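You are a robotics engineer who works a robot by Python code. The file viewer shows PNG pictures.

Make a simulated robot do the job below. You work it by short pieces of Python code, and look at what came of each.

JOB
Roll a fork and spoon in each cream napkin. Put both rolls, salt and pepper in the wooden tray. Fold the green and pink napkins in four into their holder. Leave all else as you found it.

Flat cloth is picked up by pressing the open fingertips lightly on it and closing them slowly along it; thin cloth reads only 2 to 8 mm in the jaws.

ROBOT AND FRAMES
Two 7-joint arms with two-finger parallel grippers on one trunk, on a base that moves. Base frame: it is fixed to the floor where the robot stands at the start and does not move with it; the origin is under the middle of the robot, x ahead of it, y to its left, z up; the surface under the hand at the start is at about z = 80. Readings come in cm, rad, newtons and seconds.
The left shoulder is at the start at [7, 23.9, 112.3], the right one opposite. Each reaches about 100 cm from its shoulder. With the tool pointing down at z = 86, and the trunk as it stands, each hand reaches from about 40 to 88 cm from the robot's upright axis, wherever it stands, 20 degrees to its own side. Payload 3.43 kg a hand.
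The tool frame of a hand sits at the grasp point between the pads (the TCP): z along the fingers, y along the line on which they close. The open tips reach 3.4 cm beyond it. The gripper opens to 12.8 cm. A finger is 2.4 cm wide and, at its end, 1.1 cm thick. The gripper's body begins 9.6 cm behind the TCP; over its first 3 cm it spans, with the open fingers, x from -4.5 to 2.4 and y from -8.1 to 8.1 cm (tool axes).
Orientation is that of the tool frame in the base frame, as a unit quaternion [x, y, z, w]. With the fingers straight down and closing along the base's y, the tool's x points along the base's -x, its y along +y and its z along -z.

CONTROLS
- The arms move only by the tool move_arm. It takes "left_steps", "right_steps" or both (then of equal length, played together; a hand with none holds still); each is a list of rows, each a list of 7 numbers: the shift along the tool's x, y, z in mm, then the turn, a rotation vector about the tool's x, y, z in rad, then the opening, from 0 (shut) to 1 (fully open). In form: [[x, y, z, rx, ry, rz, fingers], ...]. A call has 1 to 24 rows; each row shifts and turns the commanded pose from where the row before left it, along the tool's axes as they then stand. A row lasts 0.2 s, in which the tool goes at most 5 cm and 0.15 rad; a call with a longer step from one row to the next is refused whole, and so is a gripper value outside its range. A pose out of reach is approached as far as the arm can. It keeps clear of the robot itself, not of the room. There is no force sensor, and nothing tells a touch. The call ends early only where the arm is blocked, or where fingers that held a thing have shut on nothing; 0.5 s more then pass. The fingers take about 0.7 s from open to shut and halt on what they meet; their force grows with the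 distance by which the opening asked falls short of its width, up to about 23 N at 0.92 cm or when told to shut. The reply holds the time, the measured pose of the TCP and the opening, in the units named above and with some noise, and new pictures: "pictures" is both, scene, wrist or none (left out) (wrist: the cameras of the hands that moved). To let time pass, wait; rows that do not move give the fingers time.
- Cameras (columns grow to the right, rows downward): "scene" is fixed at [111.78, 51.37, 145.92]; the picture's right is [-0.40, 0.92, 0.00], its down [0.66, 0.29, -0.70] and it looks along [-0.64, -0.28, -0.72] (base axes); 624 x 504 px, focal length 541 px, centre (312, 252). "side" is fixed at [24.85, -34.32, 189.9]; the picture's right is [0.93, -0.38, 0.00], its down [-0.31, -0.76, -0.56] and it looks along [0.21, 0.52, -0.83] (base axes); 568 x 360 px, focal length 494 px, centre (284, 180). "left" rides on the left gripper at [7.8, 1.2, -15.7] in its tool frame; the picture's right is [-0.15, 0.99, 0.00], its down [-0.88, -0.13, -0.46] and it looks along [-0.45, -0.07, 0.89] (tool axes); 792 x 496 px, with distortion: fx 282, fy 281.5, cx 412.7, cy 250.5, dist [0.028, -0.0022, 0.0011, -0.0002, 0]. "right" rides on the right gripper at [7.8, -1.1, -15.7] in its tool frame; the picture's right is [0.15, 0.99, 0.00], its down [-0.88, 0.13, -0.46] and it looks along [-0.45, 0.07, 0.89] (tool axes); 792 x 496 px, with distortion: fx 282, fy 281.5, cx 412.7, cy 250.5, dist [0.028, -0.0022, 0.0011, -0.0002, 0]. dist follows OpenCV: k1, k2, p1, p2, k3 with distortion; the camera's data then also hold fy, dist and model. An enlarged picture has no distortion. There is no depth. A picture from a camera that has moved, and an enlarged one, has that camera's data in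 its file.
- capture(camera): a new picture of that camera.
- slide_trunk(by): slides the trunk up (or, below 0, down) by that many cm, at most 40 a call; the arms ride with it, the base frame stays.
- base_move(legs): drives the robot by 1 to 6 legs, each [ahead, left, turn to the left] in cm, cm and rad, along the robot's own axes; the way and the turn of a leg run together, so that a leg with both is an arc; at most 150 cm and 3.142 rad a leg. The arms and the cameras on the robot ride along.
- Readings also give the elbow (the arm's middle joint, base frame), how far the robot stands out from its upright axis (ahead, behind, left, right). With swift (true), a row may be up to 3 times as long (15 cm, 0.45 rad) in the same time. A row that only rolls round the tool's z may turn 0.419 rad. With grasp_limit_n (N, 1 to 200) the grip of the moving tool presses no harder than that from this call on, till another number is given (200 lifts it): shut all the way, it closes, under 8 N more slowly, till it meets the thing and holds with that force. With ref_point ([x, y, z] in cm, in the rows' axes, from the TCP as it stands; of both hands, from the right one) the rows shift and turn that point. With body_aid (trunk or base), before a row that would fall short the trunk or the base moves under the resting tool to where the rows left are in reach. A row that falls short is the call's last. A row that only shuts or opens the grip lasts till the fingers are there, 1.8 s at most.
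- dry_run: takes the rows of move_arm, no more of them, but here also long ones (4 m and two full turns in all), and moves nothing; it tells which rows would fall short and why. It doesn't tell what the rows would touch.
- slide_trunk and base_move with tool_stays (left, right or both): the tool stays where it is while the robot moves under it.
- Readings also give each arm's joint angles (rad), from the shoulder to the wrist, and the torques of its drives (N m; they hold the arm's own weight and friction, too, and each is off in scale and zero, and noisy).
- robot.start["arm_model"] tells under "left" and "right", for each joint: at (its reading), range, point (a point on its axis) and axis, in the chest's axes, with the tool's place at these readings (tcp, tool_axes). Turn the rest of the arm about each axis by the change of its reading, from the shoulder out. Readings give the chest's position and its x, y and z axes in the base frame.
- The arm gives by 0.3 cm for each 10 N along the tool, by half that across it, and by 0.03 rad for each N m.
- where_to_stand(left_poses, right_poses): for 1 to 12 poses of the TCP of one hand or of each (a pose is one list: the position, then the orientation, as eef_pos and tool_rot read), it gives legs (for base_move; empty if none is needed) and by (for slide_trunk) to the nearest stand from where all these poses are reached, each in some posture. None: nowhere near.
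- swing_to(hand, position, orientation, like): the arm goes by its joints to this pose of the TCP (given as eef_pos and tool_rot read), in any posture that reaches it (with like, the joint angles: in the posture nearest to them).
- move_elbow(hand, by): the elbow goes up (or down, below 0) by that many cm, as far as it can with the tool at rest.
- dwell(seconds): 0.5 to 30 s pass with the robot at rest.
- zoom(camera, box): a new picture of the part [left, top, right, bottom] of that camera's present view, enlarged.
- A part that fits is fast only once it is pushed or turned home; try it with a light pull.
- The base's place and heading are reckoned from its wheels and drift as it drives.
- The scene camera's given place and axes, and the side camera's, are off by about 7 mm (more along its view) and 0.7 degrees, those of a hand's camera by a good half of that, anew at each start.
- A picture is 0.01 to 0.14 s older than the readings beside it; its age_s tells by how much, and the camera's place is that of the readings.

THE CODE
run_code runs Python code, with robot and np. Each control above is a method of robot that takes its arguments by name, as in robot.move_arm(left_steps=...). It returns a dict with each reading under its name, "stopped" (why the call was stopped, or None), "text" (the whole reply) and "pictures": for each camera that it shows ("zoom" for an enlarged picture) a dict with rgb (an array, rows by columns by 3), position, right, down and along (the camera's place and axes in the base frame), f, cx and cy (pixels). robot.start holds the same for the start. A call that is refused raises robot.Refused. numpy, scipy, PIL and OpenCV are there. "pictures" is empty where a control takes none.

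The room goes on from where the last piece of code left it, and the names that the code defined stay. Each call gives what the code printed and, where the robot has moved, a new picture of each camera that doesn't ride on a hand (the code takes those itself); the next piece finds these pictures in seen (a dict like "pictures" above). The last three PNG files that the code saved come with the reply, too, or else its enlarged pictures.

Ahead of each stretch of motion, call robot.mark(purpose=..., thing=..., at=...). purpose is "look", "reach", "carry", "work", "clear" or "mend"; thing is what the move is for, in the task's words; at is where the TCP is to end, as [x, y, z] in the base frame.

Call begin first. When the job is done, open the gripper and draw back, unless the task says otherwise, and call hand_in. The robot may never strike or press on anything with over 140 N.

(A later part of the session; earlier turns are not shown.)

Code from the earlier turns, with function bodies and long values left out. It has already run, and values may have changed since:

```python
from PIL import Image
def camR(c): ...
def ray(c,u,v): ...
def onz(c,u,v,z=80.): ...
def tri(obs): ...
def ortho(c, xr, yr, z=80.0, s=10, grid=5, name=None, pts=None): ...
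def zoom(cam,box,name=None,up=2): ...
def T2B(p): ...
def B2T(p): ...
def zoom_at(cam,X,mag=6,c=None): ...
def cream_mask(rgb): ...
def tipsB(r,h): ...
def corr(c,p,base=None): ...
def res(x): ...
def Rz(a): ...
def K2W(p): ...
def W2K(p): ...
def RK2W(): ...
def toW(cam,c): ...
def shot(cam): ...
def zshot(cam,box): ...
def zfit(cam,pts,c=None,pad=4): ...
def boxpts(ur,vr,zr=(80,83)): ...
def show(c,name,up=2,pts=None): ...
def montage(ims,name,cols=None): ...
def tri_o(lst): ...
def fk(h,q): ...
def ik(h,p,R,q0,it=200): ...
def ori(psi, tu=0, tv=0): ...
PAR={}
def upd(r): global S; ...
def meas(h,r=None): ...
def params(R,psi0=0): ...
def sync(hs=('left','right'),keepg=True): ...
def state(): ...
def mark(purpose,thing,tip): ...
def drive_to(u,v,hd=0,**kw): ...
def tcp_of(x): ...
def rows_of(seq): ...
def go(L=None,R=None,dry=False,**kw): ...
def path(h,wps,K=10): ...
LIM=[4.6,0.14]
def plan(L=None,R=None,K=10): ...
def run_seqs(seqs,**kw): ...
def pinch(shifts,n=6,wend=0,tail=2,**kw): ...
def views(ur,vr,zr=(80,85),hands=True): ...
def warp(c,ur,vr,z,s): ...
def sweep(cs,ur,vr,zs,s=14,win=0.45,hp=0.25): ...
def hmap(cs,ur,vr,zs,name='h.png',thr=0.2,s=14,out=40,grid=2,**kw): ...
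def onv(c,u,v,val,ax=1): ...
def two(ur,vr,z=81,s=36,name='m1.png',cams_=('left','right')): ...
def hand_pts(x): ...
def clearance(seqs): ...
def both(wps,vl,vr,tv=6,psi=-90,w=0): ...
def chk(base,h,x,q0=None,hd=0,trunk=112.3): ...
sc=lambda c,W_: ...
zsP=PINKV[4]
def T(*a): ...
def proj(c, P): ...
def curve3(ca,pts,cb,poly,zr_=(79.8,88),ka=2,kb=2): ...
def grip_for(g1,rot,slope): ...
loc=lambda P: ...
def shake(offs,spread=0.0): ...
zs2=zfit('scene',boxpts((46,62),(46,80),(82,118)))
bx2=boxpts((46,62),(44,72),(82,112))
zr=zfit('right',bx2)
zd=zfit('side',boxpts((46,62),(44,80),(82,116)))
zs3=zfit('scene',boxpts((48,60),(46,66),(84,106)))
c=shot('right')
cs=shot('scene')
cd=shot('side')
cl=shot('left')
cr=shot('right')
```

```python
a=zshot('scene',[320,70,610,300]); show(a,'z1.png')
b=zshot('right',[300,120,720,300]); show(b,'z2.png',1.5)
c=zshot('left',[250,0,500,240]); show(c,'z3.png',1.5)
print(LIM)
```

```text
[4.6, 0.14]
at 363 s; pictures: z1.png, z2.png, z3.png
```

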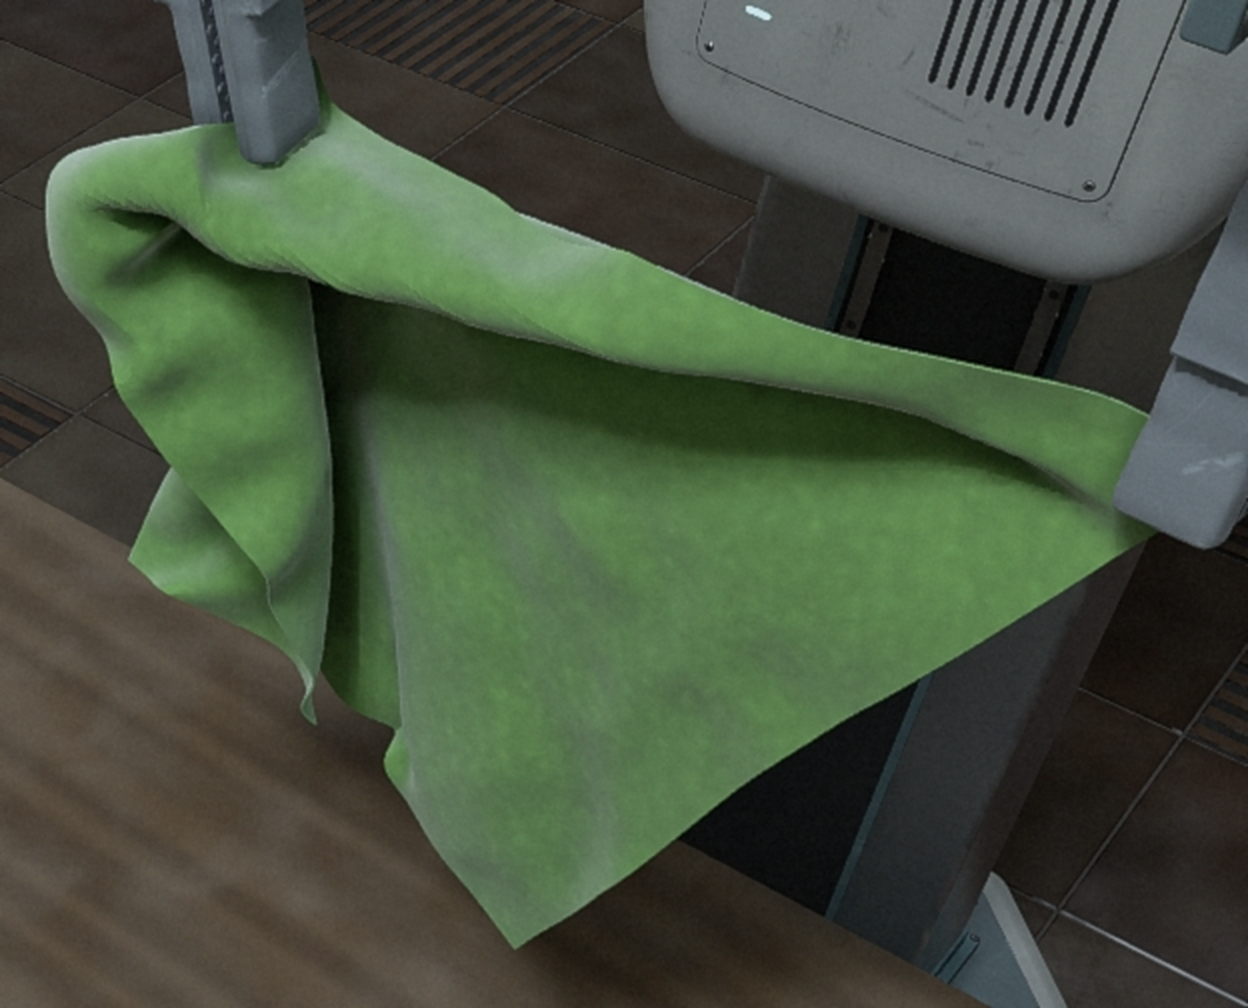

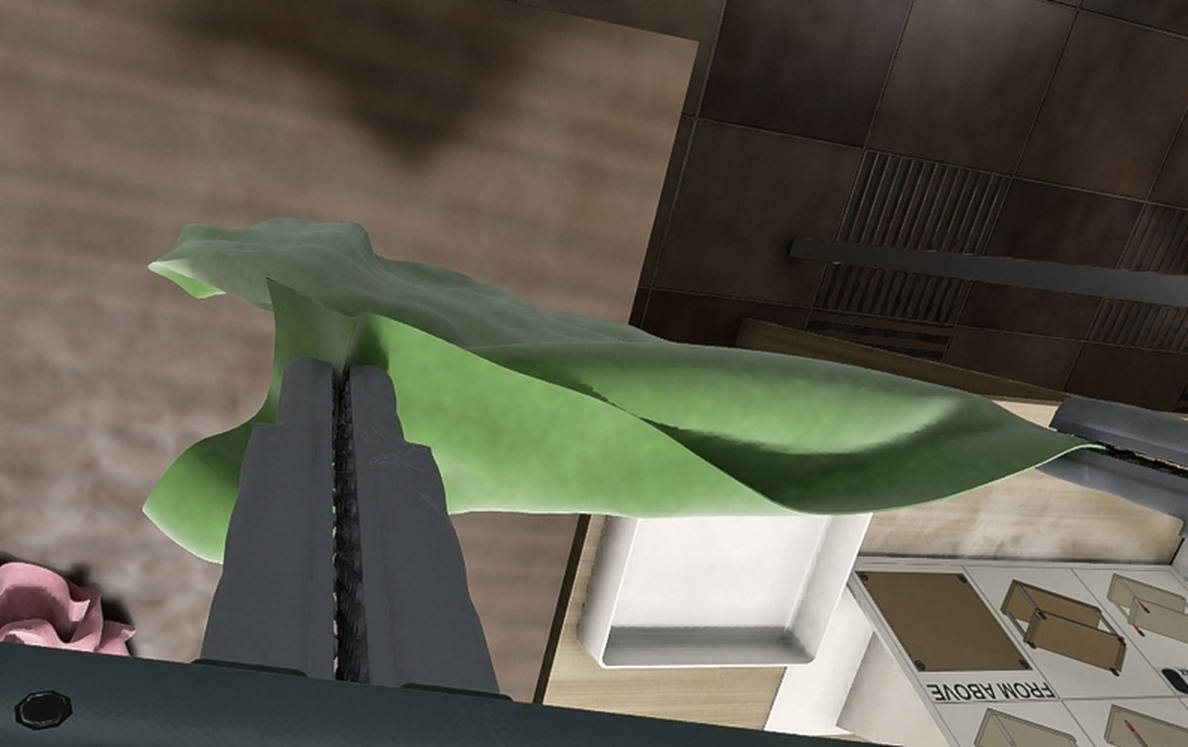

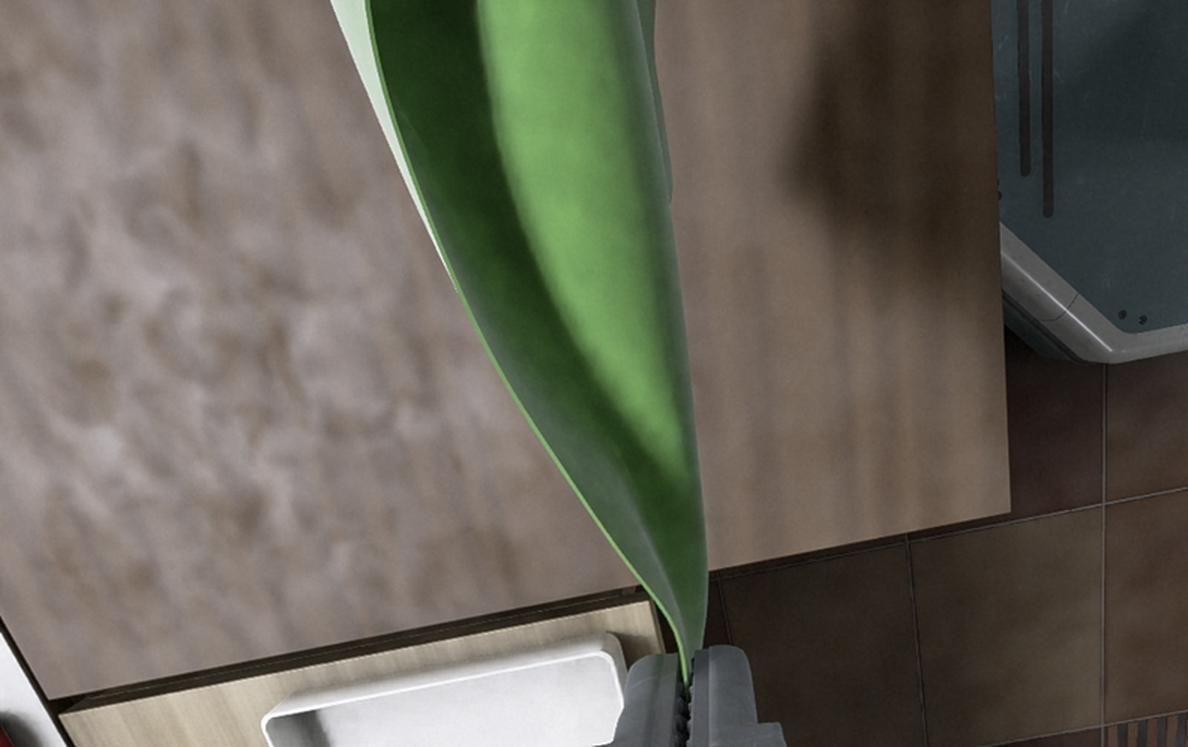

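```python
L=[(5,(56.5,76.5,109,87,0,0,0)),(3,(52.5,76.4,102.5,87,0,0,0)),(7,(38,76.0,86.5,87,0,0,0)),(4,(31.5,75.8,81.0,87,0,0,0))]
R=[(5,(57.0,51.4,109,0,-3,10,0)),(3,(53,51.3,102.5,0,0,9,0)),(7,(38.8,50.8,86.7,0,3,8,0)),(4,(32.3,50.5,81.3,0,3,7,0))]
sq=go(L,R,dry=True); print(clearance(sq))
```

```text
left rows 20 max step 44.0 0.006
right rows 20 max step 41.9 0.02
every row is in reach
[9.6 9.5 9.4 9.3 9.2 9.1 9.  8.9 8.8 8.8 8.7 8.7 8.7 8.6 8.6 8.6 8.6 8.5
 8.5 8.4 8.4]
at 363 s; pictures: scene, side
```

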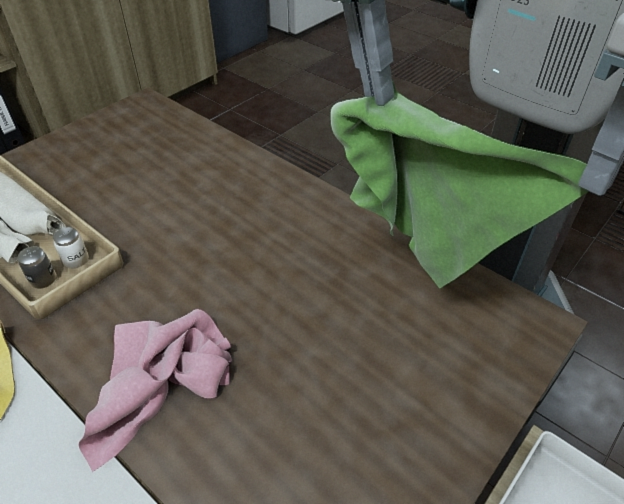

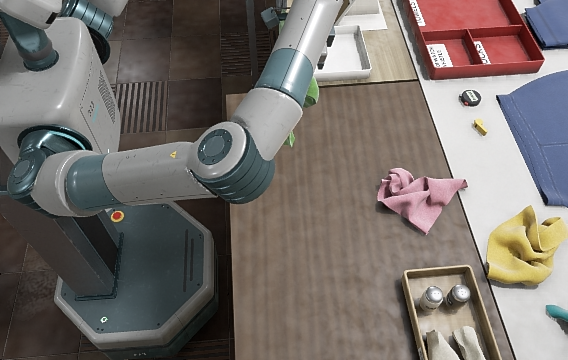

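```python
mark('work','green napkin',(31.5,75.8,81))
go(L,R)
cs=zfit('scene',boxpts((26,68),(42,82),(80,86))); show(cs,'z1.png')
ortho(cs,(24,70),(38,84),z=80.5,s=20,grid=5,name='z2.png')
cl=shot('left'); cr=shot('right')
montage([Image.fromarray(cl['rgb']),Image.fromarray(cr['rgb'])],'z3.png',1)
```

```text
left tip [31.6  75.92 81.  ] ori [87.1 -0.1  0.2] w 0.18 | err [0.1  0.12 0.  ] q [ 1.91  0.78 -2.14  2.29  1.54 -1.18  2.96]
right tip [32.37 50.6  81.26] ori [0.  2.7 7. ] w 0.28 | err [ 0.07  0.1  -0.04] q [ 1.72  0.43 -1.87  2.18 -1.67  1.19 -1.38]
base [-14.2  53.9] -0.38 t 368.7
at 369 s; pictures: scene, side, z1.png, z2.png, z3.png
```

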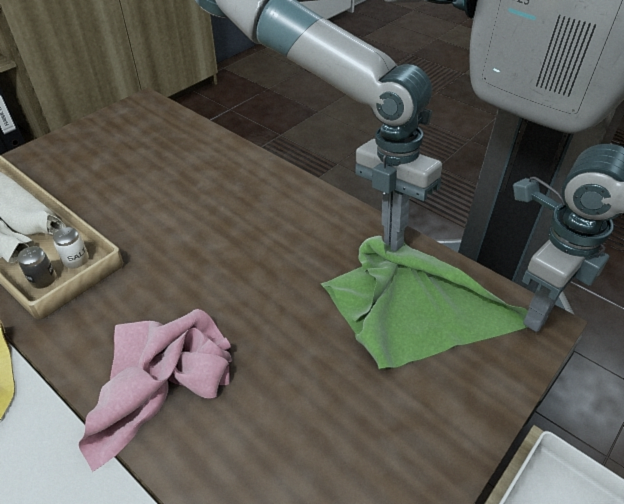

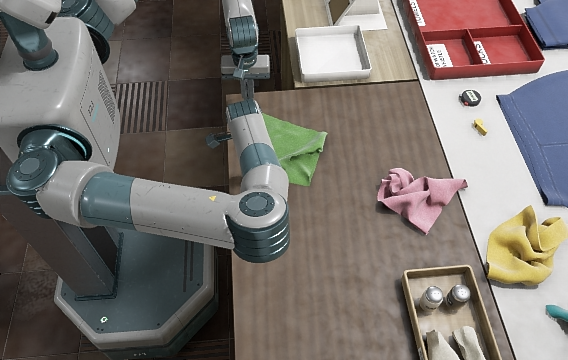

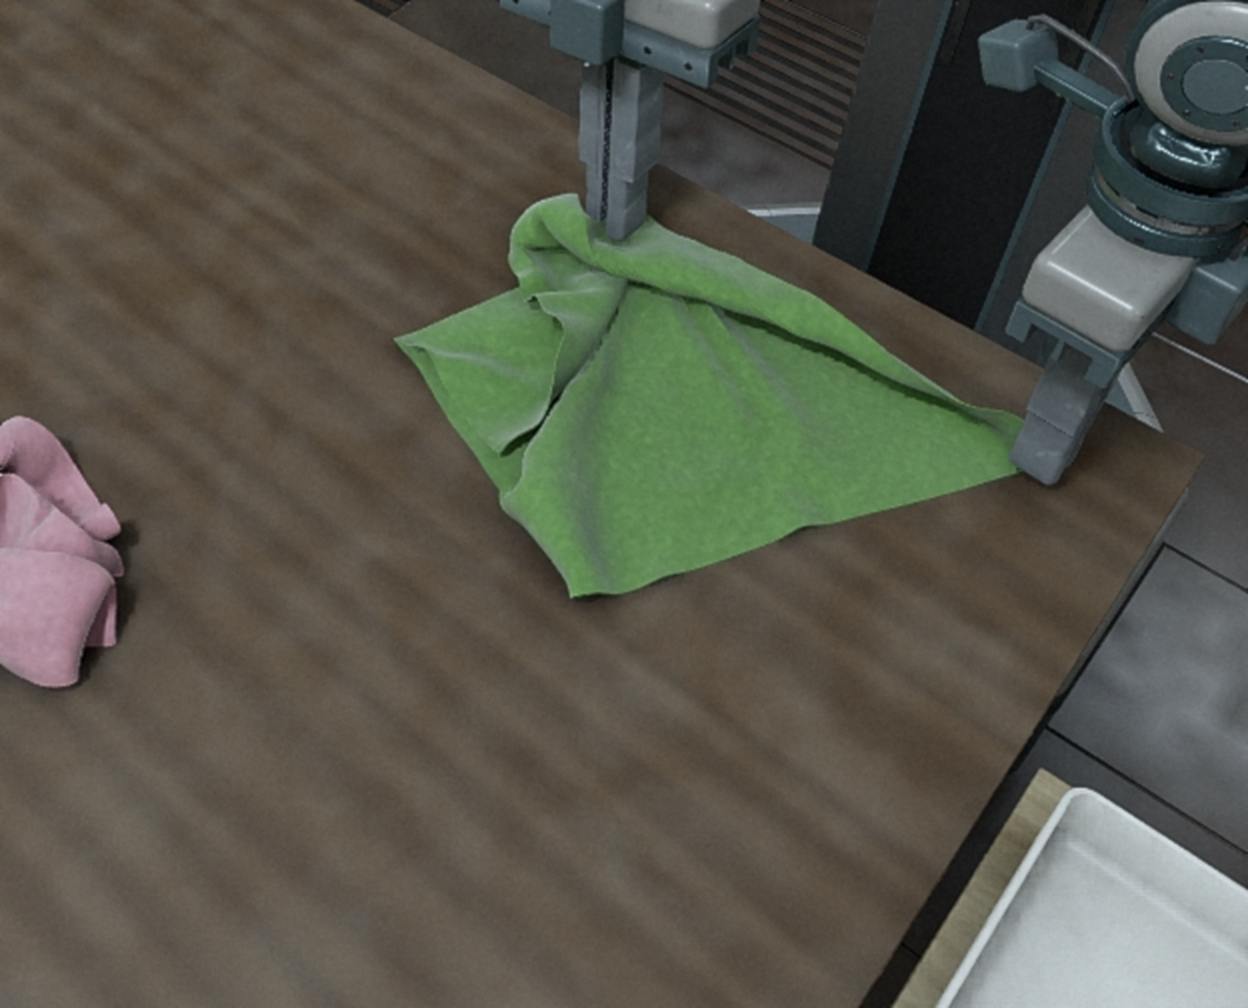

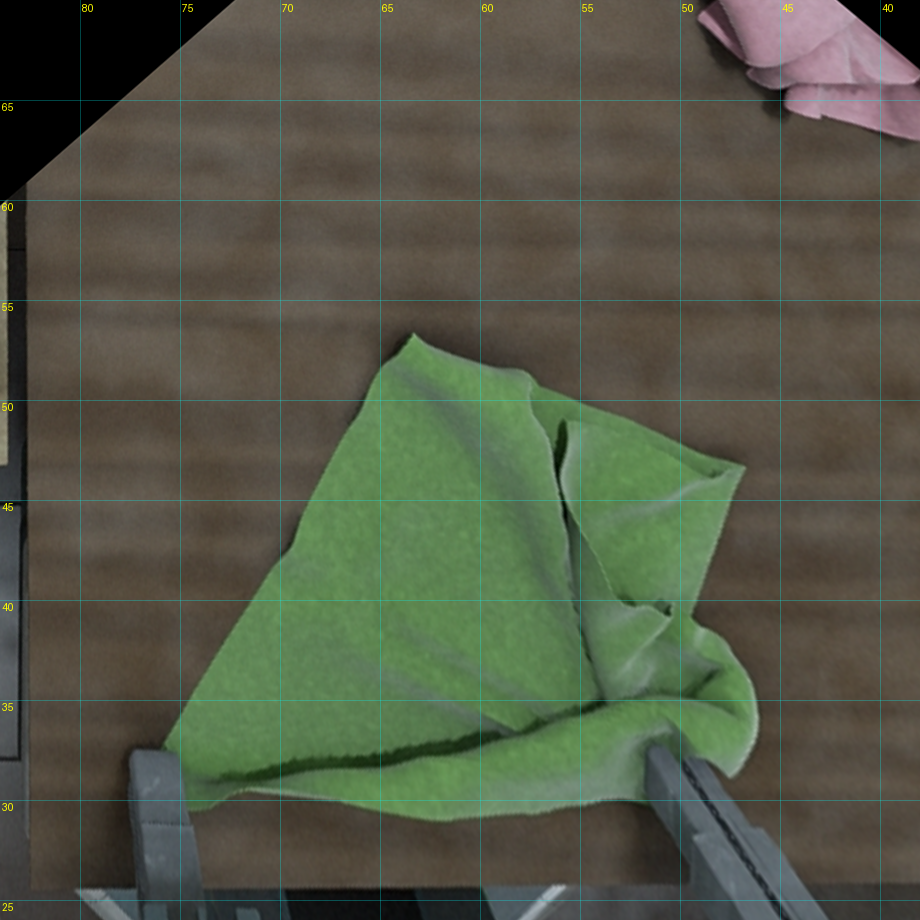

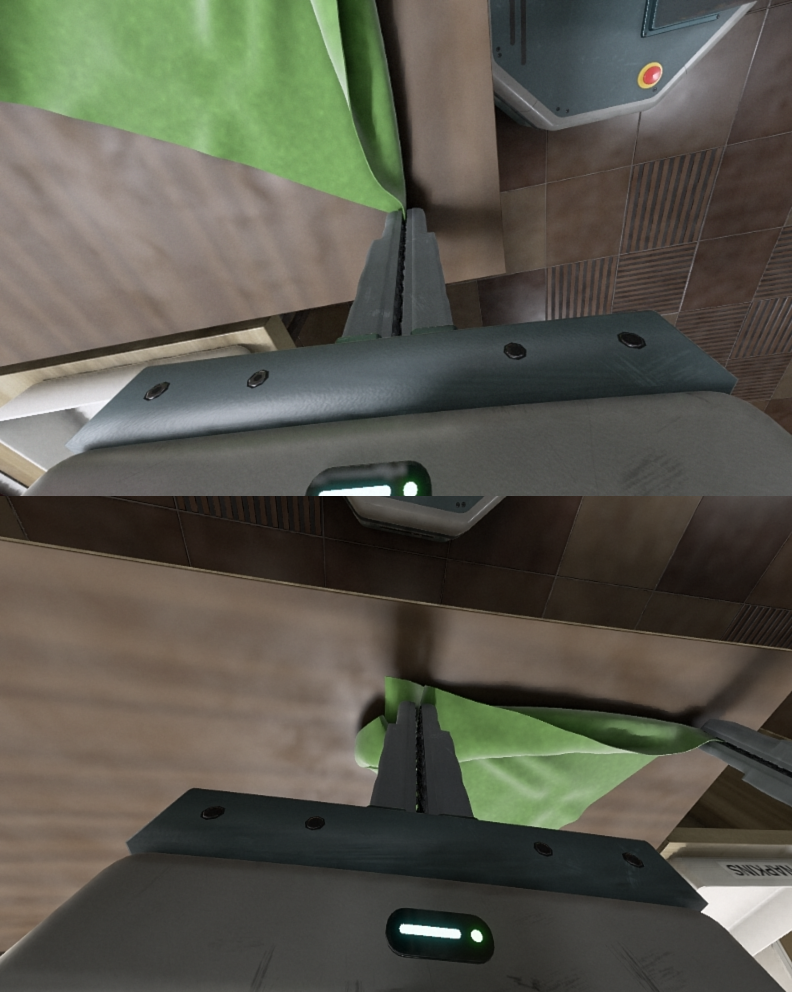

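```python
print([ (j['range']) for j in robot.start['arm_model']['left']['joints']] if 'joints' in robot.start['arm_model']['left'] else robot.start['arm_model']['left'].keys())
b=(-14.2,53.9)
for x in [(50.3,63.5,80,63,0,0,3.6),(58,75,81,90,0,0,0),(58,75,112,90,0,0,0),(45,75,92,90,0,0,0),(33,75,81,90,0,0,0),(58,75,81,90,20,0,0),(58,75,81,90,-20,0,0)]:
    chk(b,'left',x)
for x in [(58,50,81,-90,0,0,0),(58,50,81,90,0,0,0),(58,50,112,90,0,0,0),(58,50,112,-90,0,0,0),(45,50,92,90,0,0,0),(45,50,92,-90,0,0,0)]:
    chk(b,'right',x)
a=zfit('scene',boxpts((44,56),(52,68),(80,82))); show(a,'z1.png')
d=zfit('side',boxpts((44,56),(52,68),(80,82))); show(d,'z2.png')
l=zfit('left',boxpts((44,56),(52,68),(80,82))); show(l,'z3.png')
```

```text
dict_keys(['at', 'range', 'point', 'axis', 'slides', 'tcp', 'tool_axes'])
(-14.2, 53.9) left (50.3, 63.5, 80, 63, 0, 0, 3.6) [ 1.75  0.37 -2.02  1.55  1.76 -1.2   2.21] err 0.0 0.0 elbow [ 33.  90. 119.]
(-14.2, 53.9) left (58, 75, 81, 90, 0, 0, 0) [ 1.74  0.46 -2.04  1.28  1.84 -1.25  2.3 ] err 0.0 0.0 elbow [ 32.  94. 118.]
(-14.2, 53.9) left (58, 75, 112, 90, 0, 0, 0) [ 2.11  0.37 -1.94  0.99  2.07 -1.72  2.13] err 0.0 0.0 elbow [ 28.  90. 133.]
(-14.2, 53.9) left (45, 75, 92, 90, 0, 0, 0) [ 2.01  0.66 -2.04  1.81  1.87 -1.32  2.6 ] err 0.0 0.0 elbow [ 25. 102. 126.]
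(-14.2, 53.9) left (33, 75, 81, 90, 0, 0, 0) [ 1.89  0.75 -2.13  2.22  1.56 -1.16  2.97] err 0.0 0.0 elbow [ 24. 105. 121.]
(-14.2, 53.9) left (58, 75, 81, 90, 20, 0, 0) [ 1.79  0.6  -2.08  1.68  1.38 -1.    2.73] err 0.0 0.0 elbow [ 29.  99. 119.]
(-14.2, 53.9) left (58, 75, 81, 90, -20, 0, 0) [ 1.61  0.21 -2.04  0.63  2.1  -1.67  1.92] err 0.0 0.0 elbow [ 35.  84. 113.]
(-14.2, 53.9) right (58, 50, 81, -90, 0, 0, 0) [ 1.64  0.17 -1.86  1.12 -1.38  1.36 -0.65] err 0.0 0.0 elbow [ 35.  26. 115.]
(-14.2, 53.9) right (58, 50, 81, 90, 0, 0, 0) [ 1.53  0.19 -1.64  1.12 -1.57  1.49 -2.98] err 0.02 0.797 elbow [ 35.  25. 111.]
(-14.2, 53.9) right (58, 50, 112, 90, 0, 0, 0) [ 1.86  0.05 -1.29  0.78 -1.57  1.98 -2.98] err 0.04 0.958 elbow [ 33.  31. 125.]
(-14.2, 53.9) right (58, 50, 112, -90, 0, 0, 0) [ 2.04  0.05 -1.82  0.77 -1.08  1.76 -0.86] err 0.0 0.0 elbow [ 31.  31. 131.]
(-14.2, 53.9) right (45, 50, 92, 90, 0, 0, 0) [ 1.55  0.33 -1.36  1.67 -1.57  1.78 -2.98] err 0.01 0.392 elbow [ 34.  19. 112.]
(-14.2, 53.9) right (45, 50, 92, -90, 0, 0, 0) [ 1.87  0.33 -1.82  1.67 -1.3   1.4  -0.28] err 0.0 0.0 elbow [ 32.  19. 124.]
at 369 s; pictures: z1.png, z2.png, z3.png
```

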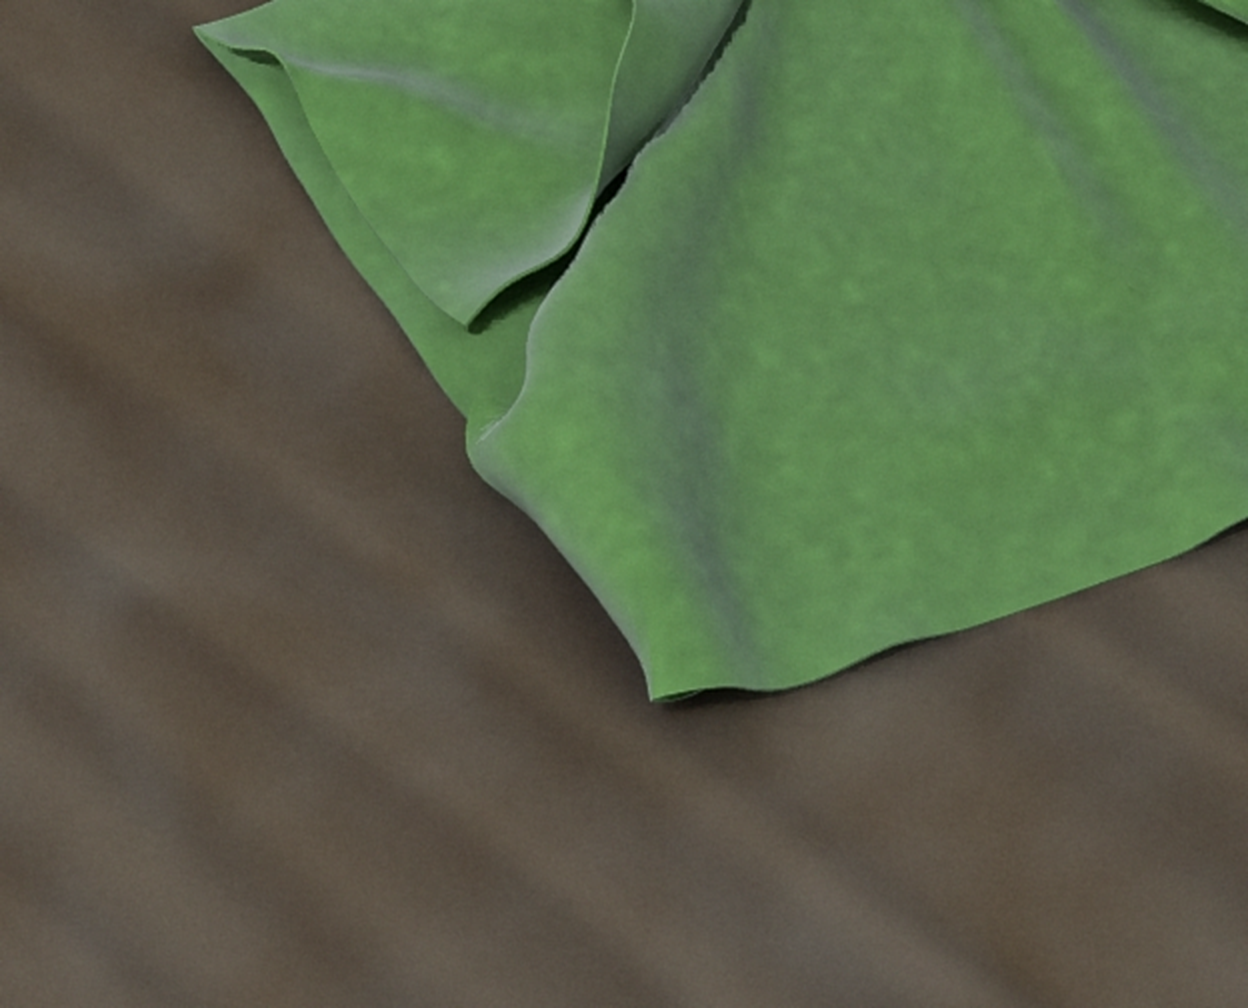

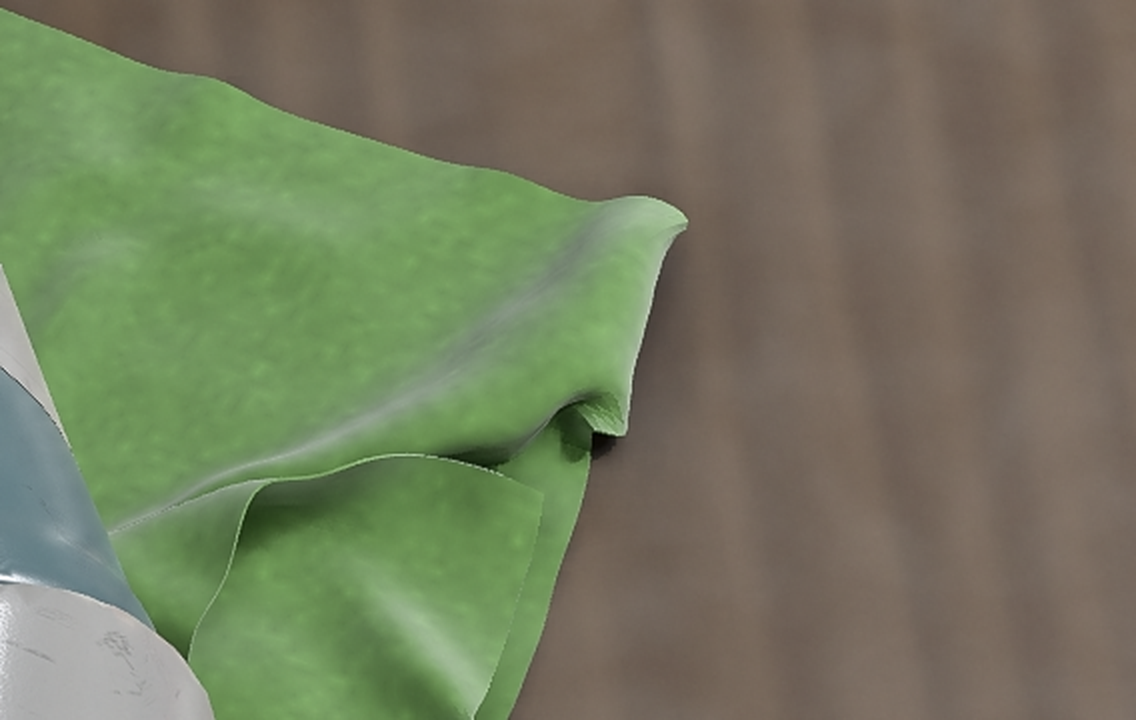

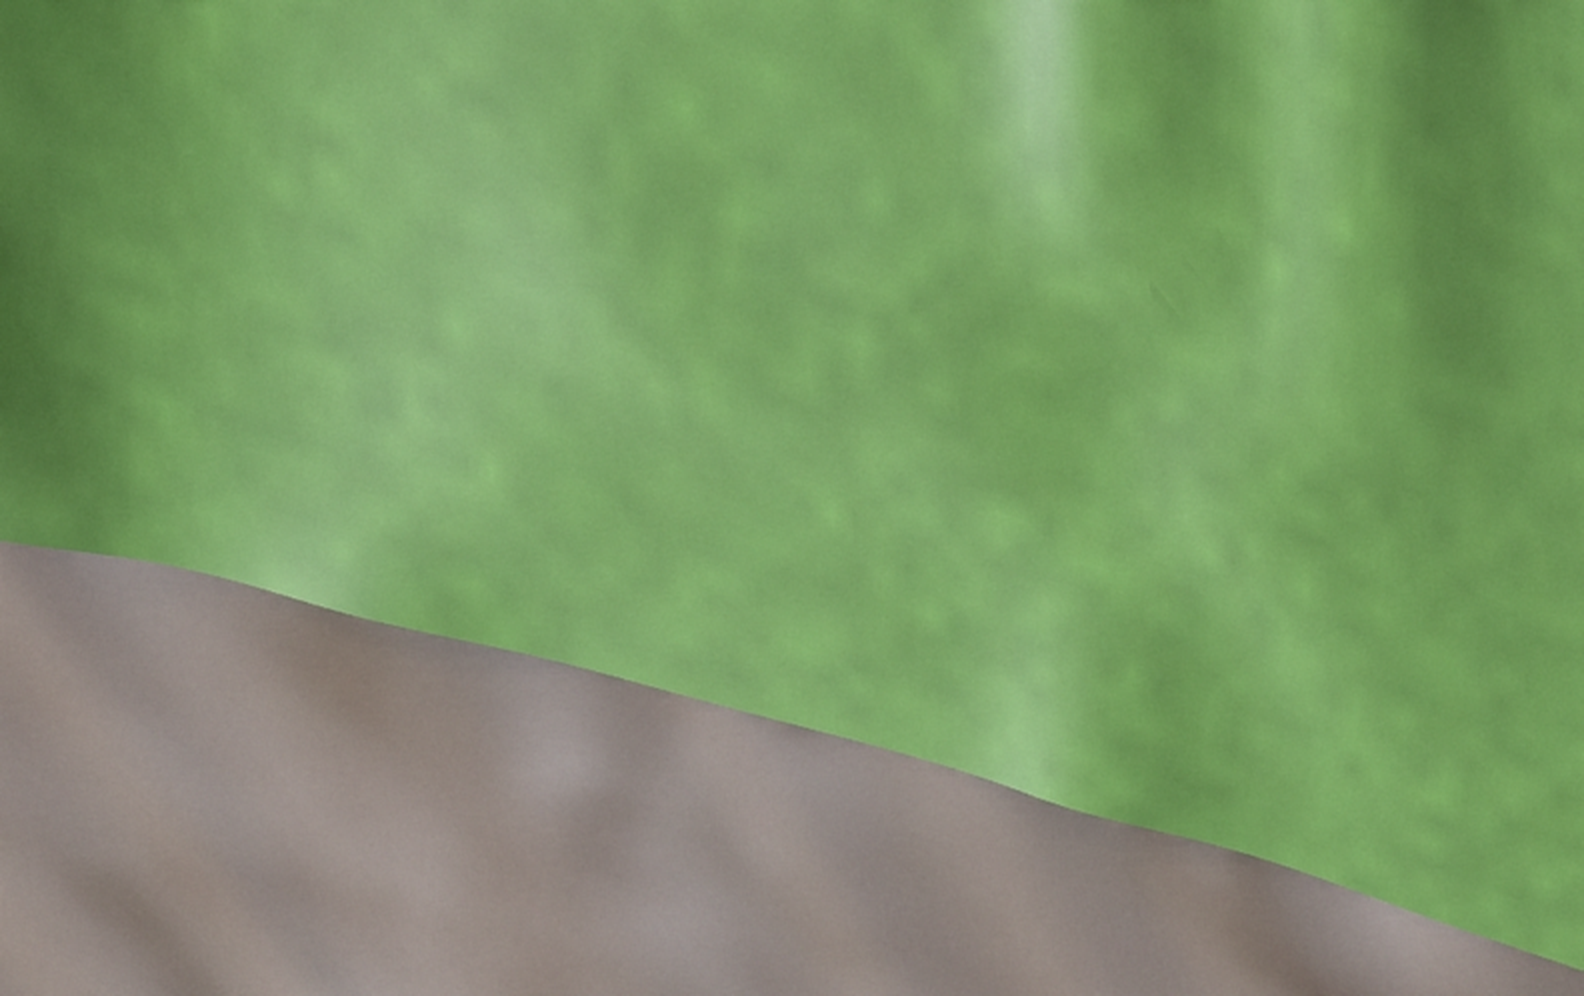

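```python
print(T((a,470,325),(d,543,493)))
print(T((a,652,698),(d,688,222)))
poly=[(543,493),(500,472),(450,459),(400,455),(360,461),(310,475),(260,481),(245,510),(235,560),(205,610),(190,655)]
print('G2-G4 edge'); e=curve3(a,[(500,297),(545,268),(580,240),(597,195),(607,120),(622,60),(633,10)],d,poly)
poly2=[(543,493),(535,540),(515,610),(495,680),(475,715)]
print('G1-G4 edge'); e2=curve3(a,[(430,290),(380,230),(330,160),(290,75)],d,poly2)
poly3=[(628,432),(590,397),(560,410),(520,447),(470,452),(400,452),(300,468),(200,495),(110,530)]
print('ridge'); e3=curve3(a,[(525,380),(535,320),(570,270),(620,185),(690,105)],d,poly3)
a2=zfit('scene',boxpts((32,54),(44,60),(80,84))); show(a2,'z1.png')
ortho(a2,(30,56),(42,66),z=81,s=36,grid=2,name='z2.png')
```

```text
(array([49.1 , 55.84, 80.83]), array([0.02, 0.02]))
(array([53.58, 63.49, 81.02]), array([0.03, 0.03]))
G2-G4 edge
(500, 297) [48.41 56.02 81.2 ] 0.3
(545, 268) [47.44 56.35 81.45] 0.6
(580, 240) [46.54 56.51 81.6 ] 0.5
(597, 195) [45.74 56.28 82.05] 0.4
(607, 120) [44.63 55.62 82.8 ] 0.5
(622, 60) [43.46 55.08 83.15] 0.4
(633, 10) [41.91 54.26 82.7 ] 0.2
G1-G4 edge
(430, 290) [48.82 54.67 80.65] 0.5
(380, 230) [48.14 52.89 80.4 ] 0.0
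(330, 160) [47.51 51.09 80.55] 0.1
(290, 75) [46.76 49.4  81.2 ] 0.2
ridge
(525, 380) [49.87 57.72 81.55] 0.6
(535, 320) [48.43 56.89 81.25] 0.2
(570, 270) [47.16 56.75 81.45] 0.9
(620, 185) [45.14 56.41 81.9 ] 0.6
(690, 105) [42.43 56.16 81.7 ] 0.7
at 369 s; pictures: z1.png, z2.png
```

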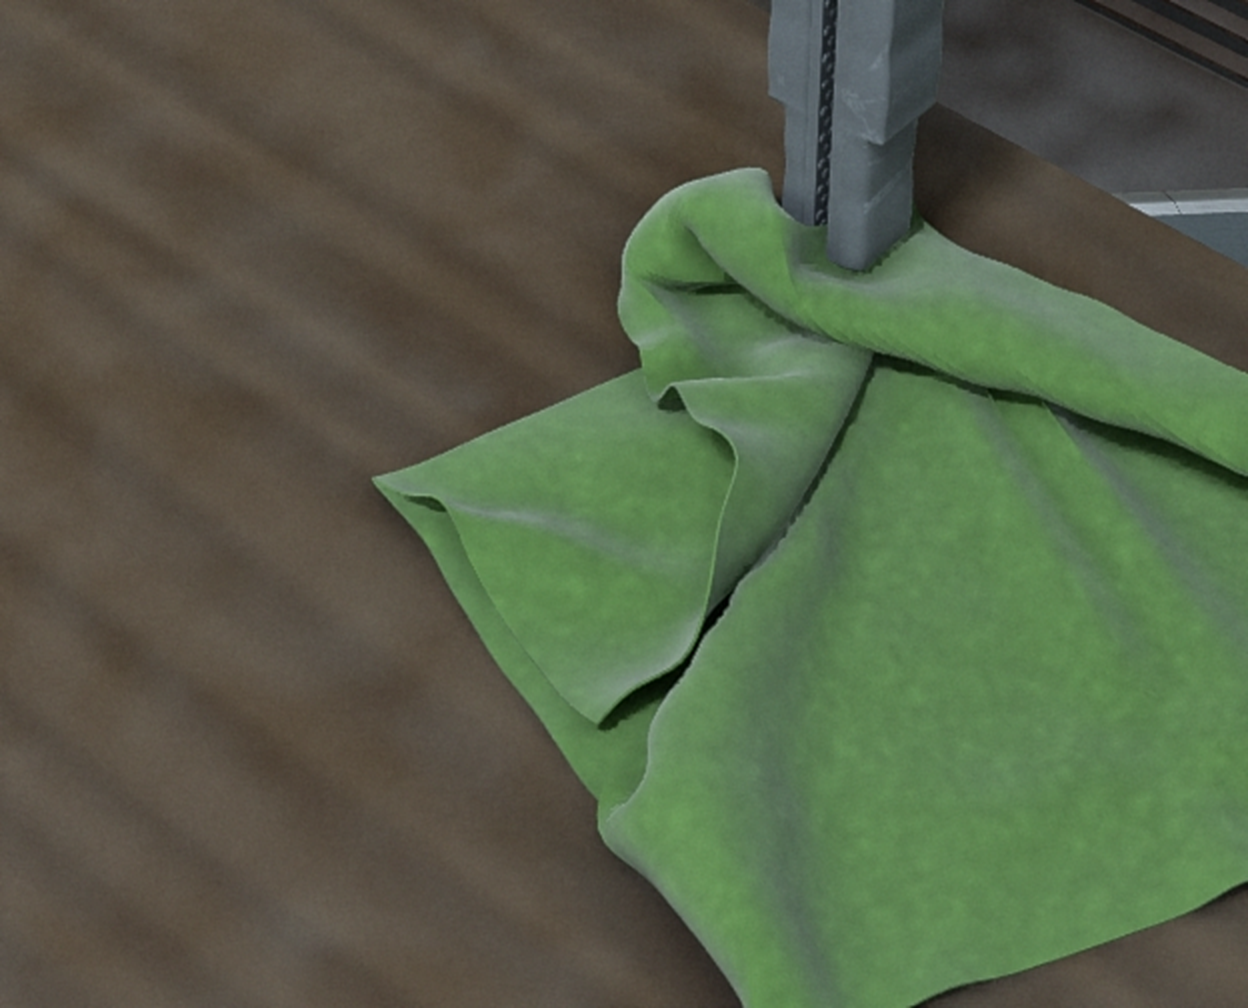

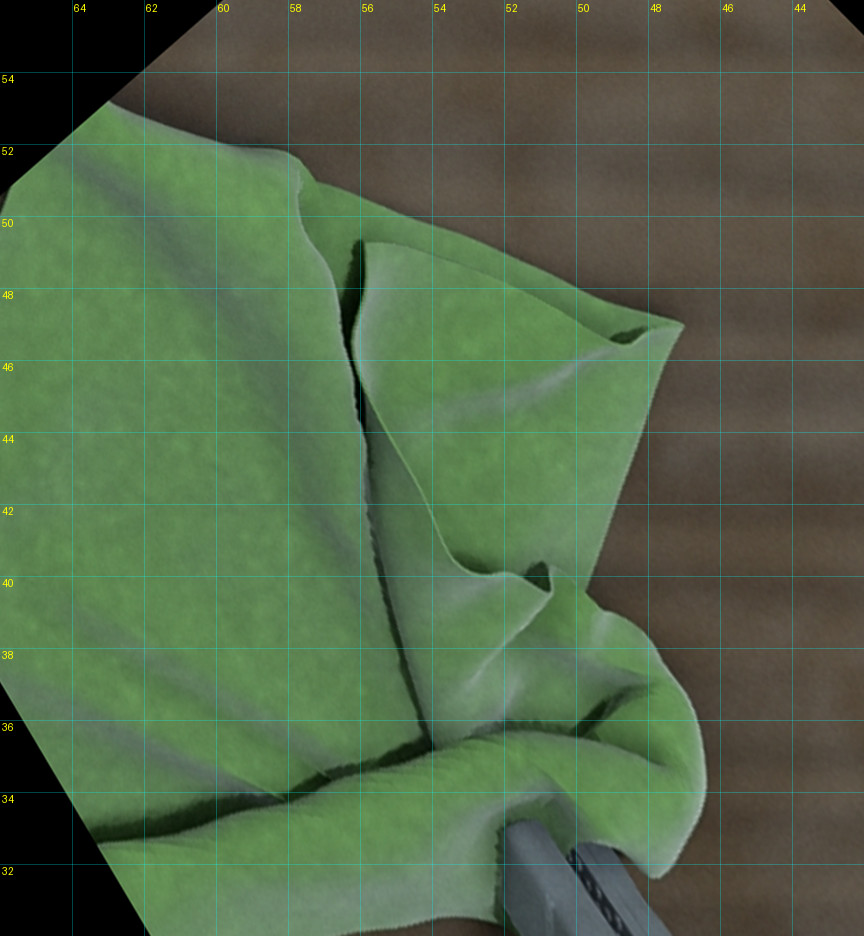

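```python
G4=np.array([49.1,55.85]); ps=-18.6; e1=np.array([np.cos(np.radians(ps)),np.sin(np.radians(ps))]); e2=np.array([-e1[1],e1[0]])
cen=G4-1.8*e1-3.0*e2; print(cen)
for tuR in (3,10,15,20):
  for tuL in (0,-8,-15):
    xl=np.r_[cen,80.15,ps,tuL*e1[0],tuL*e1[1],3.4]; xr=np.array([32.3,50.5,81.3,0,tuR,7,0])
    xl2=xl.copy(); xl2[:2]-=1.55*e2
    print(tuR,tuL,clearance({'left':[xl,xl2],'right':[xr,xr]}))
chk(b,'right',(32.3,50.5,81.3,0,20,7,0)); chk(b,'right',(32.3,50.5,81.3,0,15,7,0)); chk(b,'left',np.r_[cen,80.15,ps,-8,2.7,3.4])
for x in [(57,50,84,0,0,0,0),(60,55,112,0,0,0,0),(60,35,100,0,0,0,0),(60,70,100,0,0,0,0)]: chk(b,'left',x)
for x in [(34,55,112,0,0,0,0),(34,35,100,0,0,0,0),(34,70,100,0,0,0,0),(34,70,82,0,0,0,0)]: chk(b,'right',x)
```

```text
[46.43713893 53.58082153]
3 0 [1.5 0.9]
3 -8 [2.1 1.5]
3 -15 [4.3 3.7]
10 0 [2.3 1.3]
10 -8 [4.3 3.5]
10 -15 [6.4 5.6]
15 0 [3.7 2.9]
15 -8 [5.8 4.8]
15 -15 [7.8 7.1]
20 0 [5.1 3.9]
20 -8 [7.1 6.2]
20 -15 [9.2 8.5]
(-14.2, 53.9) right (32.3, 50.5, 81.3, 0, 20, 7, 0) [ 1.73  0.37 -1.95  2.38 -2.08  1.31 -1.  ] err 0.0 0.0 elbow [ 33.  17. 118.]
(-14.2, 53.9) right (32.3, 50.5, 81.3, 0, 15, 7, 0) [ 1.73  0.39 -1.93  2.32 -1.96  1.25 -1.11] err 0.0 0.0 elbow [ 33.  16. 118.]
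(-14.2, 53.9) left [ 46.43713893  53.58082153  80.15       -18.6         -8.
   2.7          3.4       ] [ 1.67  0.16 -1.9   1.4   1.85 -1.38  0.85] err 0.0 0.0 elbow [ 35.  81. 116.]
(-14.2, 53.9) left (57, 50, 84, 0, 0, 0, 0) [ 1.69  0.02 -1.87  1.03  1.83 -1.38  0.96] err 0.0 0.0 elbow [ 35.  75. 117.]
(-14.2, 53.9) left (60, 55, 112, 0, 0, 0, 0) [ 1.98 -0.09 -1.75  0.49  1.96 -1.83  0.6 ] err 0.0 0.0 elbow [ 31.  71. 129.]
(-14.2, 53.9) left (60, 35, 100, 0, 0, 0, 0) [ 1.81 -0.32 -1.74  0.25  1.9  -1.69  0.71] err 11.27 0.163 elbow [ 30.  59. 120.]
(-14.2, 53.9) left (60, 70, 100, 0, 0, 0, 0) [ 1.9   0.34 -1.84  1.07  1.92 -1.59  0.69] err 0.0 0.0 elbow [ 32.  89. 125.]
(-14.2, 53.9) right (34, 55, 112, 0, 0, 0, 0) [ 2.15  0.26 -1.58  1.72 -0.99  1.62 -1.67] err 0.0 0.0 elbow [ 28.  22. 135.]
(-14.2, 53.9) right (34, 35, 100, 0, 0, 0, 0) [ 2.06  0.74 -1.77  2.11 -1.19  1.51 -1.82] err 0.0 0.0 elbow [ 22.   3. 128.]
(-14.2, 53.9) right (34, 70, 100, 0, 0, 0, 0) [ 1.96 -0.08 -1.63  1.55 -1.18  1.49 -1.54] err 0.0 0.0 elbow [ 32.  36. 128.]
(-14.2, 53.9) right (34, 70, 82, 0, 0, 0, 0) [ 1.7  -0.1  -1.81  1.62 -1.45  1.32 -1.45] err 0.0 0.0 elbow [ 34.  37. 117.]
at 369 s; pictures: none, as the robot has not moved
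```

```python
tl=(-7*e1[0],-7*e1[1])
L=[(2,(None,None,81.2,None,None,None,3.0)),(3,(34.5,75,85.5,72,0,0,3.4)),(6,(45,64,87,20,-4,1,3.4)),(5,(cen[0],cen[1],83.5,ps,tl[0],tl[1],3.4))]
R=[(5,()),(8,(32.3,50.5,81.4,0,16,7,0))]
sq=go(L,R,dry=True); cl_=clearance(sq); print(cl_)
if cl_.min()>3.5:
    mark('reach','green napkin',(cen[0],cen[1],80.2)); go(L,R)
    a=zfit('scene',boxpts((28,56),(44,80),(80,84))); show(a,'z1.png')
    l=zfit('left',boxpts((41,53),(46,60),(80,82)))
    ft=[np.r_[cen+s*e2+t*e1,80.3] for s in(-2.8,-1.7,1.7,2.8) for t in(-1.2,1.2)]
    show(l,'z2.png',1.5,pts=np.array(ft))
    d=zfit('side',boxpts((41,53),(46,60),(80,82))); show(d,'z3.png',pts=np.array(ft))
```

```text
left rows 17 max step 25.9 0.137
right rows 17 max step 1.4 0.041
every row is in reach
[8.4 8.4 8.4 8.3 8.2 8.2 7.8 7.2 6.8 6.7 7.  7.  7.  7.2 7.5 7.3 6.7 6.4]
left tip [46.54 53.64 83.42] ori [-18.6  -6.6   2.4] w 3.28 | err [ 0.1   0.06 -0.08] q [ 1.72  0.18 -1.86  1.46  1.84 -1.41  0.89]
right tip [32.36 50.53 81.33] ori [ 0.1 15.9  7. ] w 0.28 | err [ 0.06  0.03 -0.07] q [ 1.72  0.39 -1.91  2.35 -1.99  1.28 -1.08]
base [-14.2  53.9] -0.38 t 373.4
at 373 s; pictures: scene, side, z1.png, z2.png, z3.png
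```

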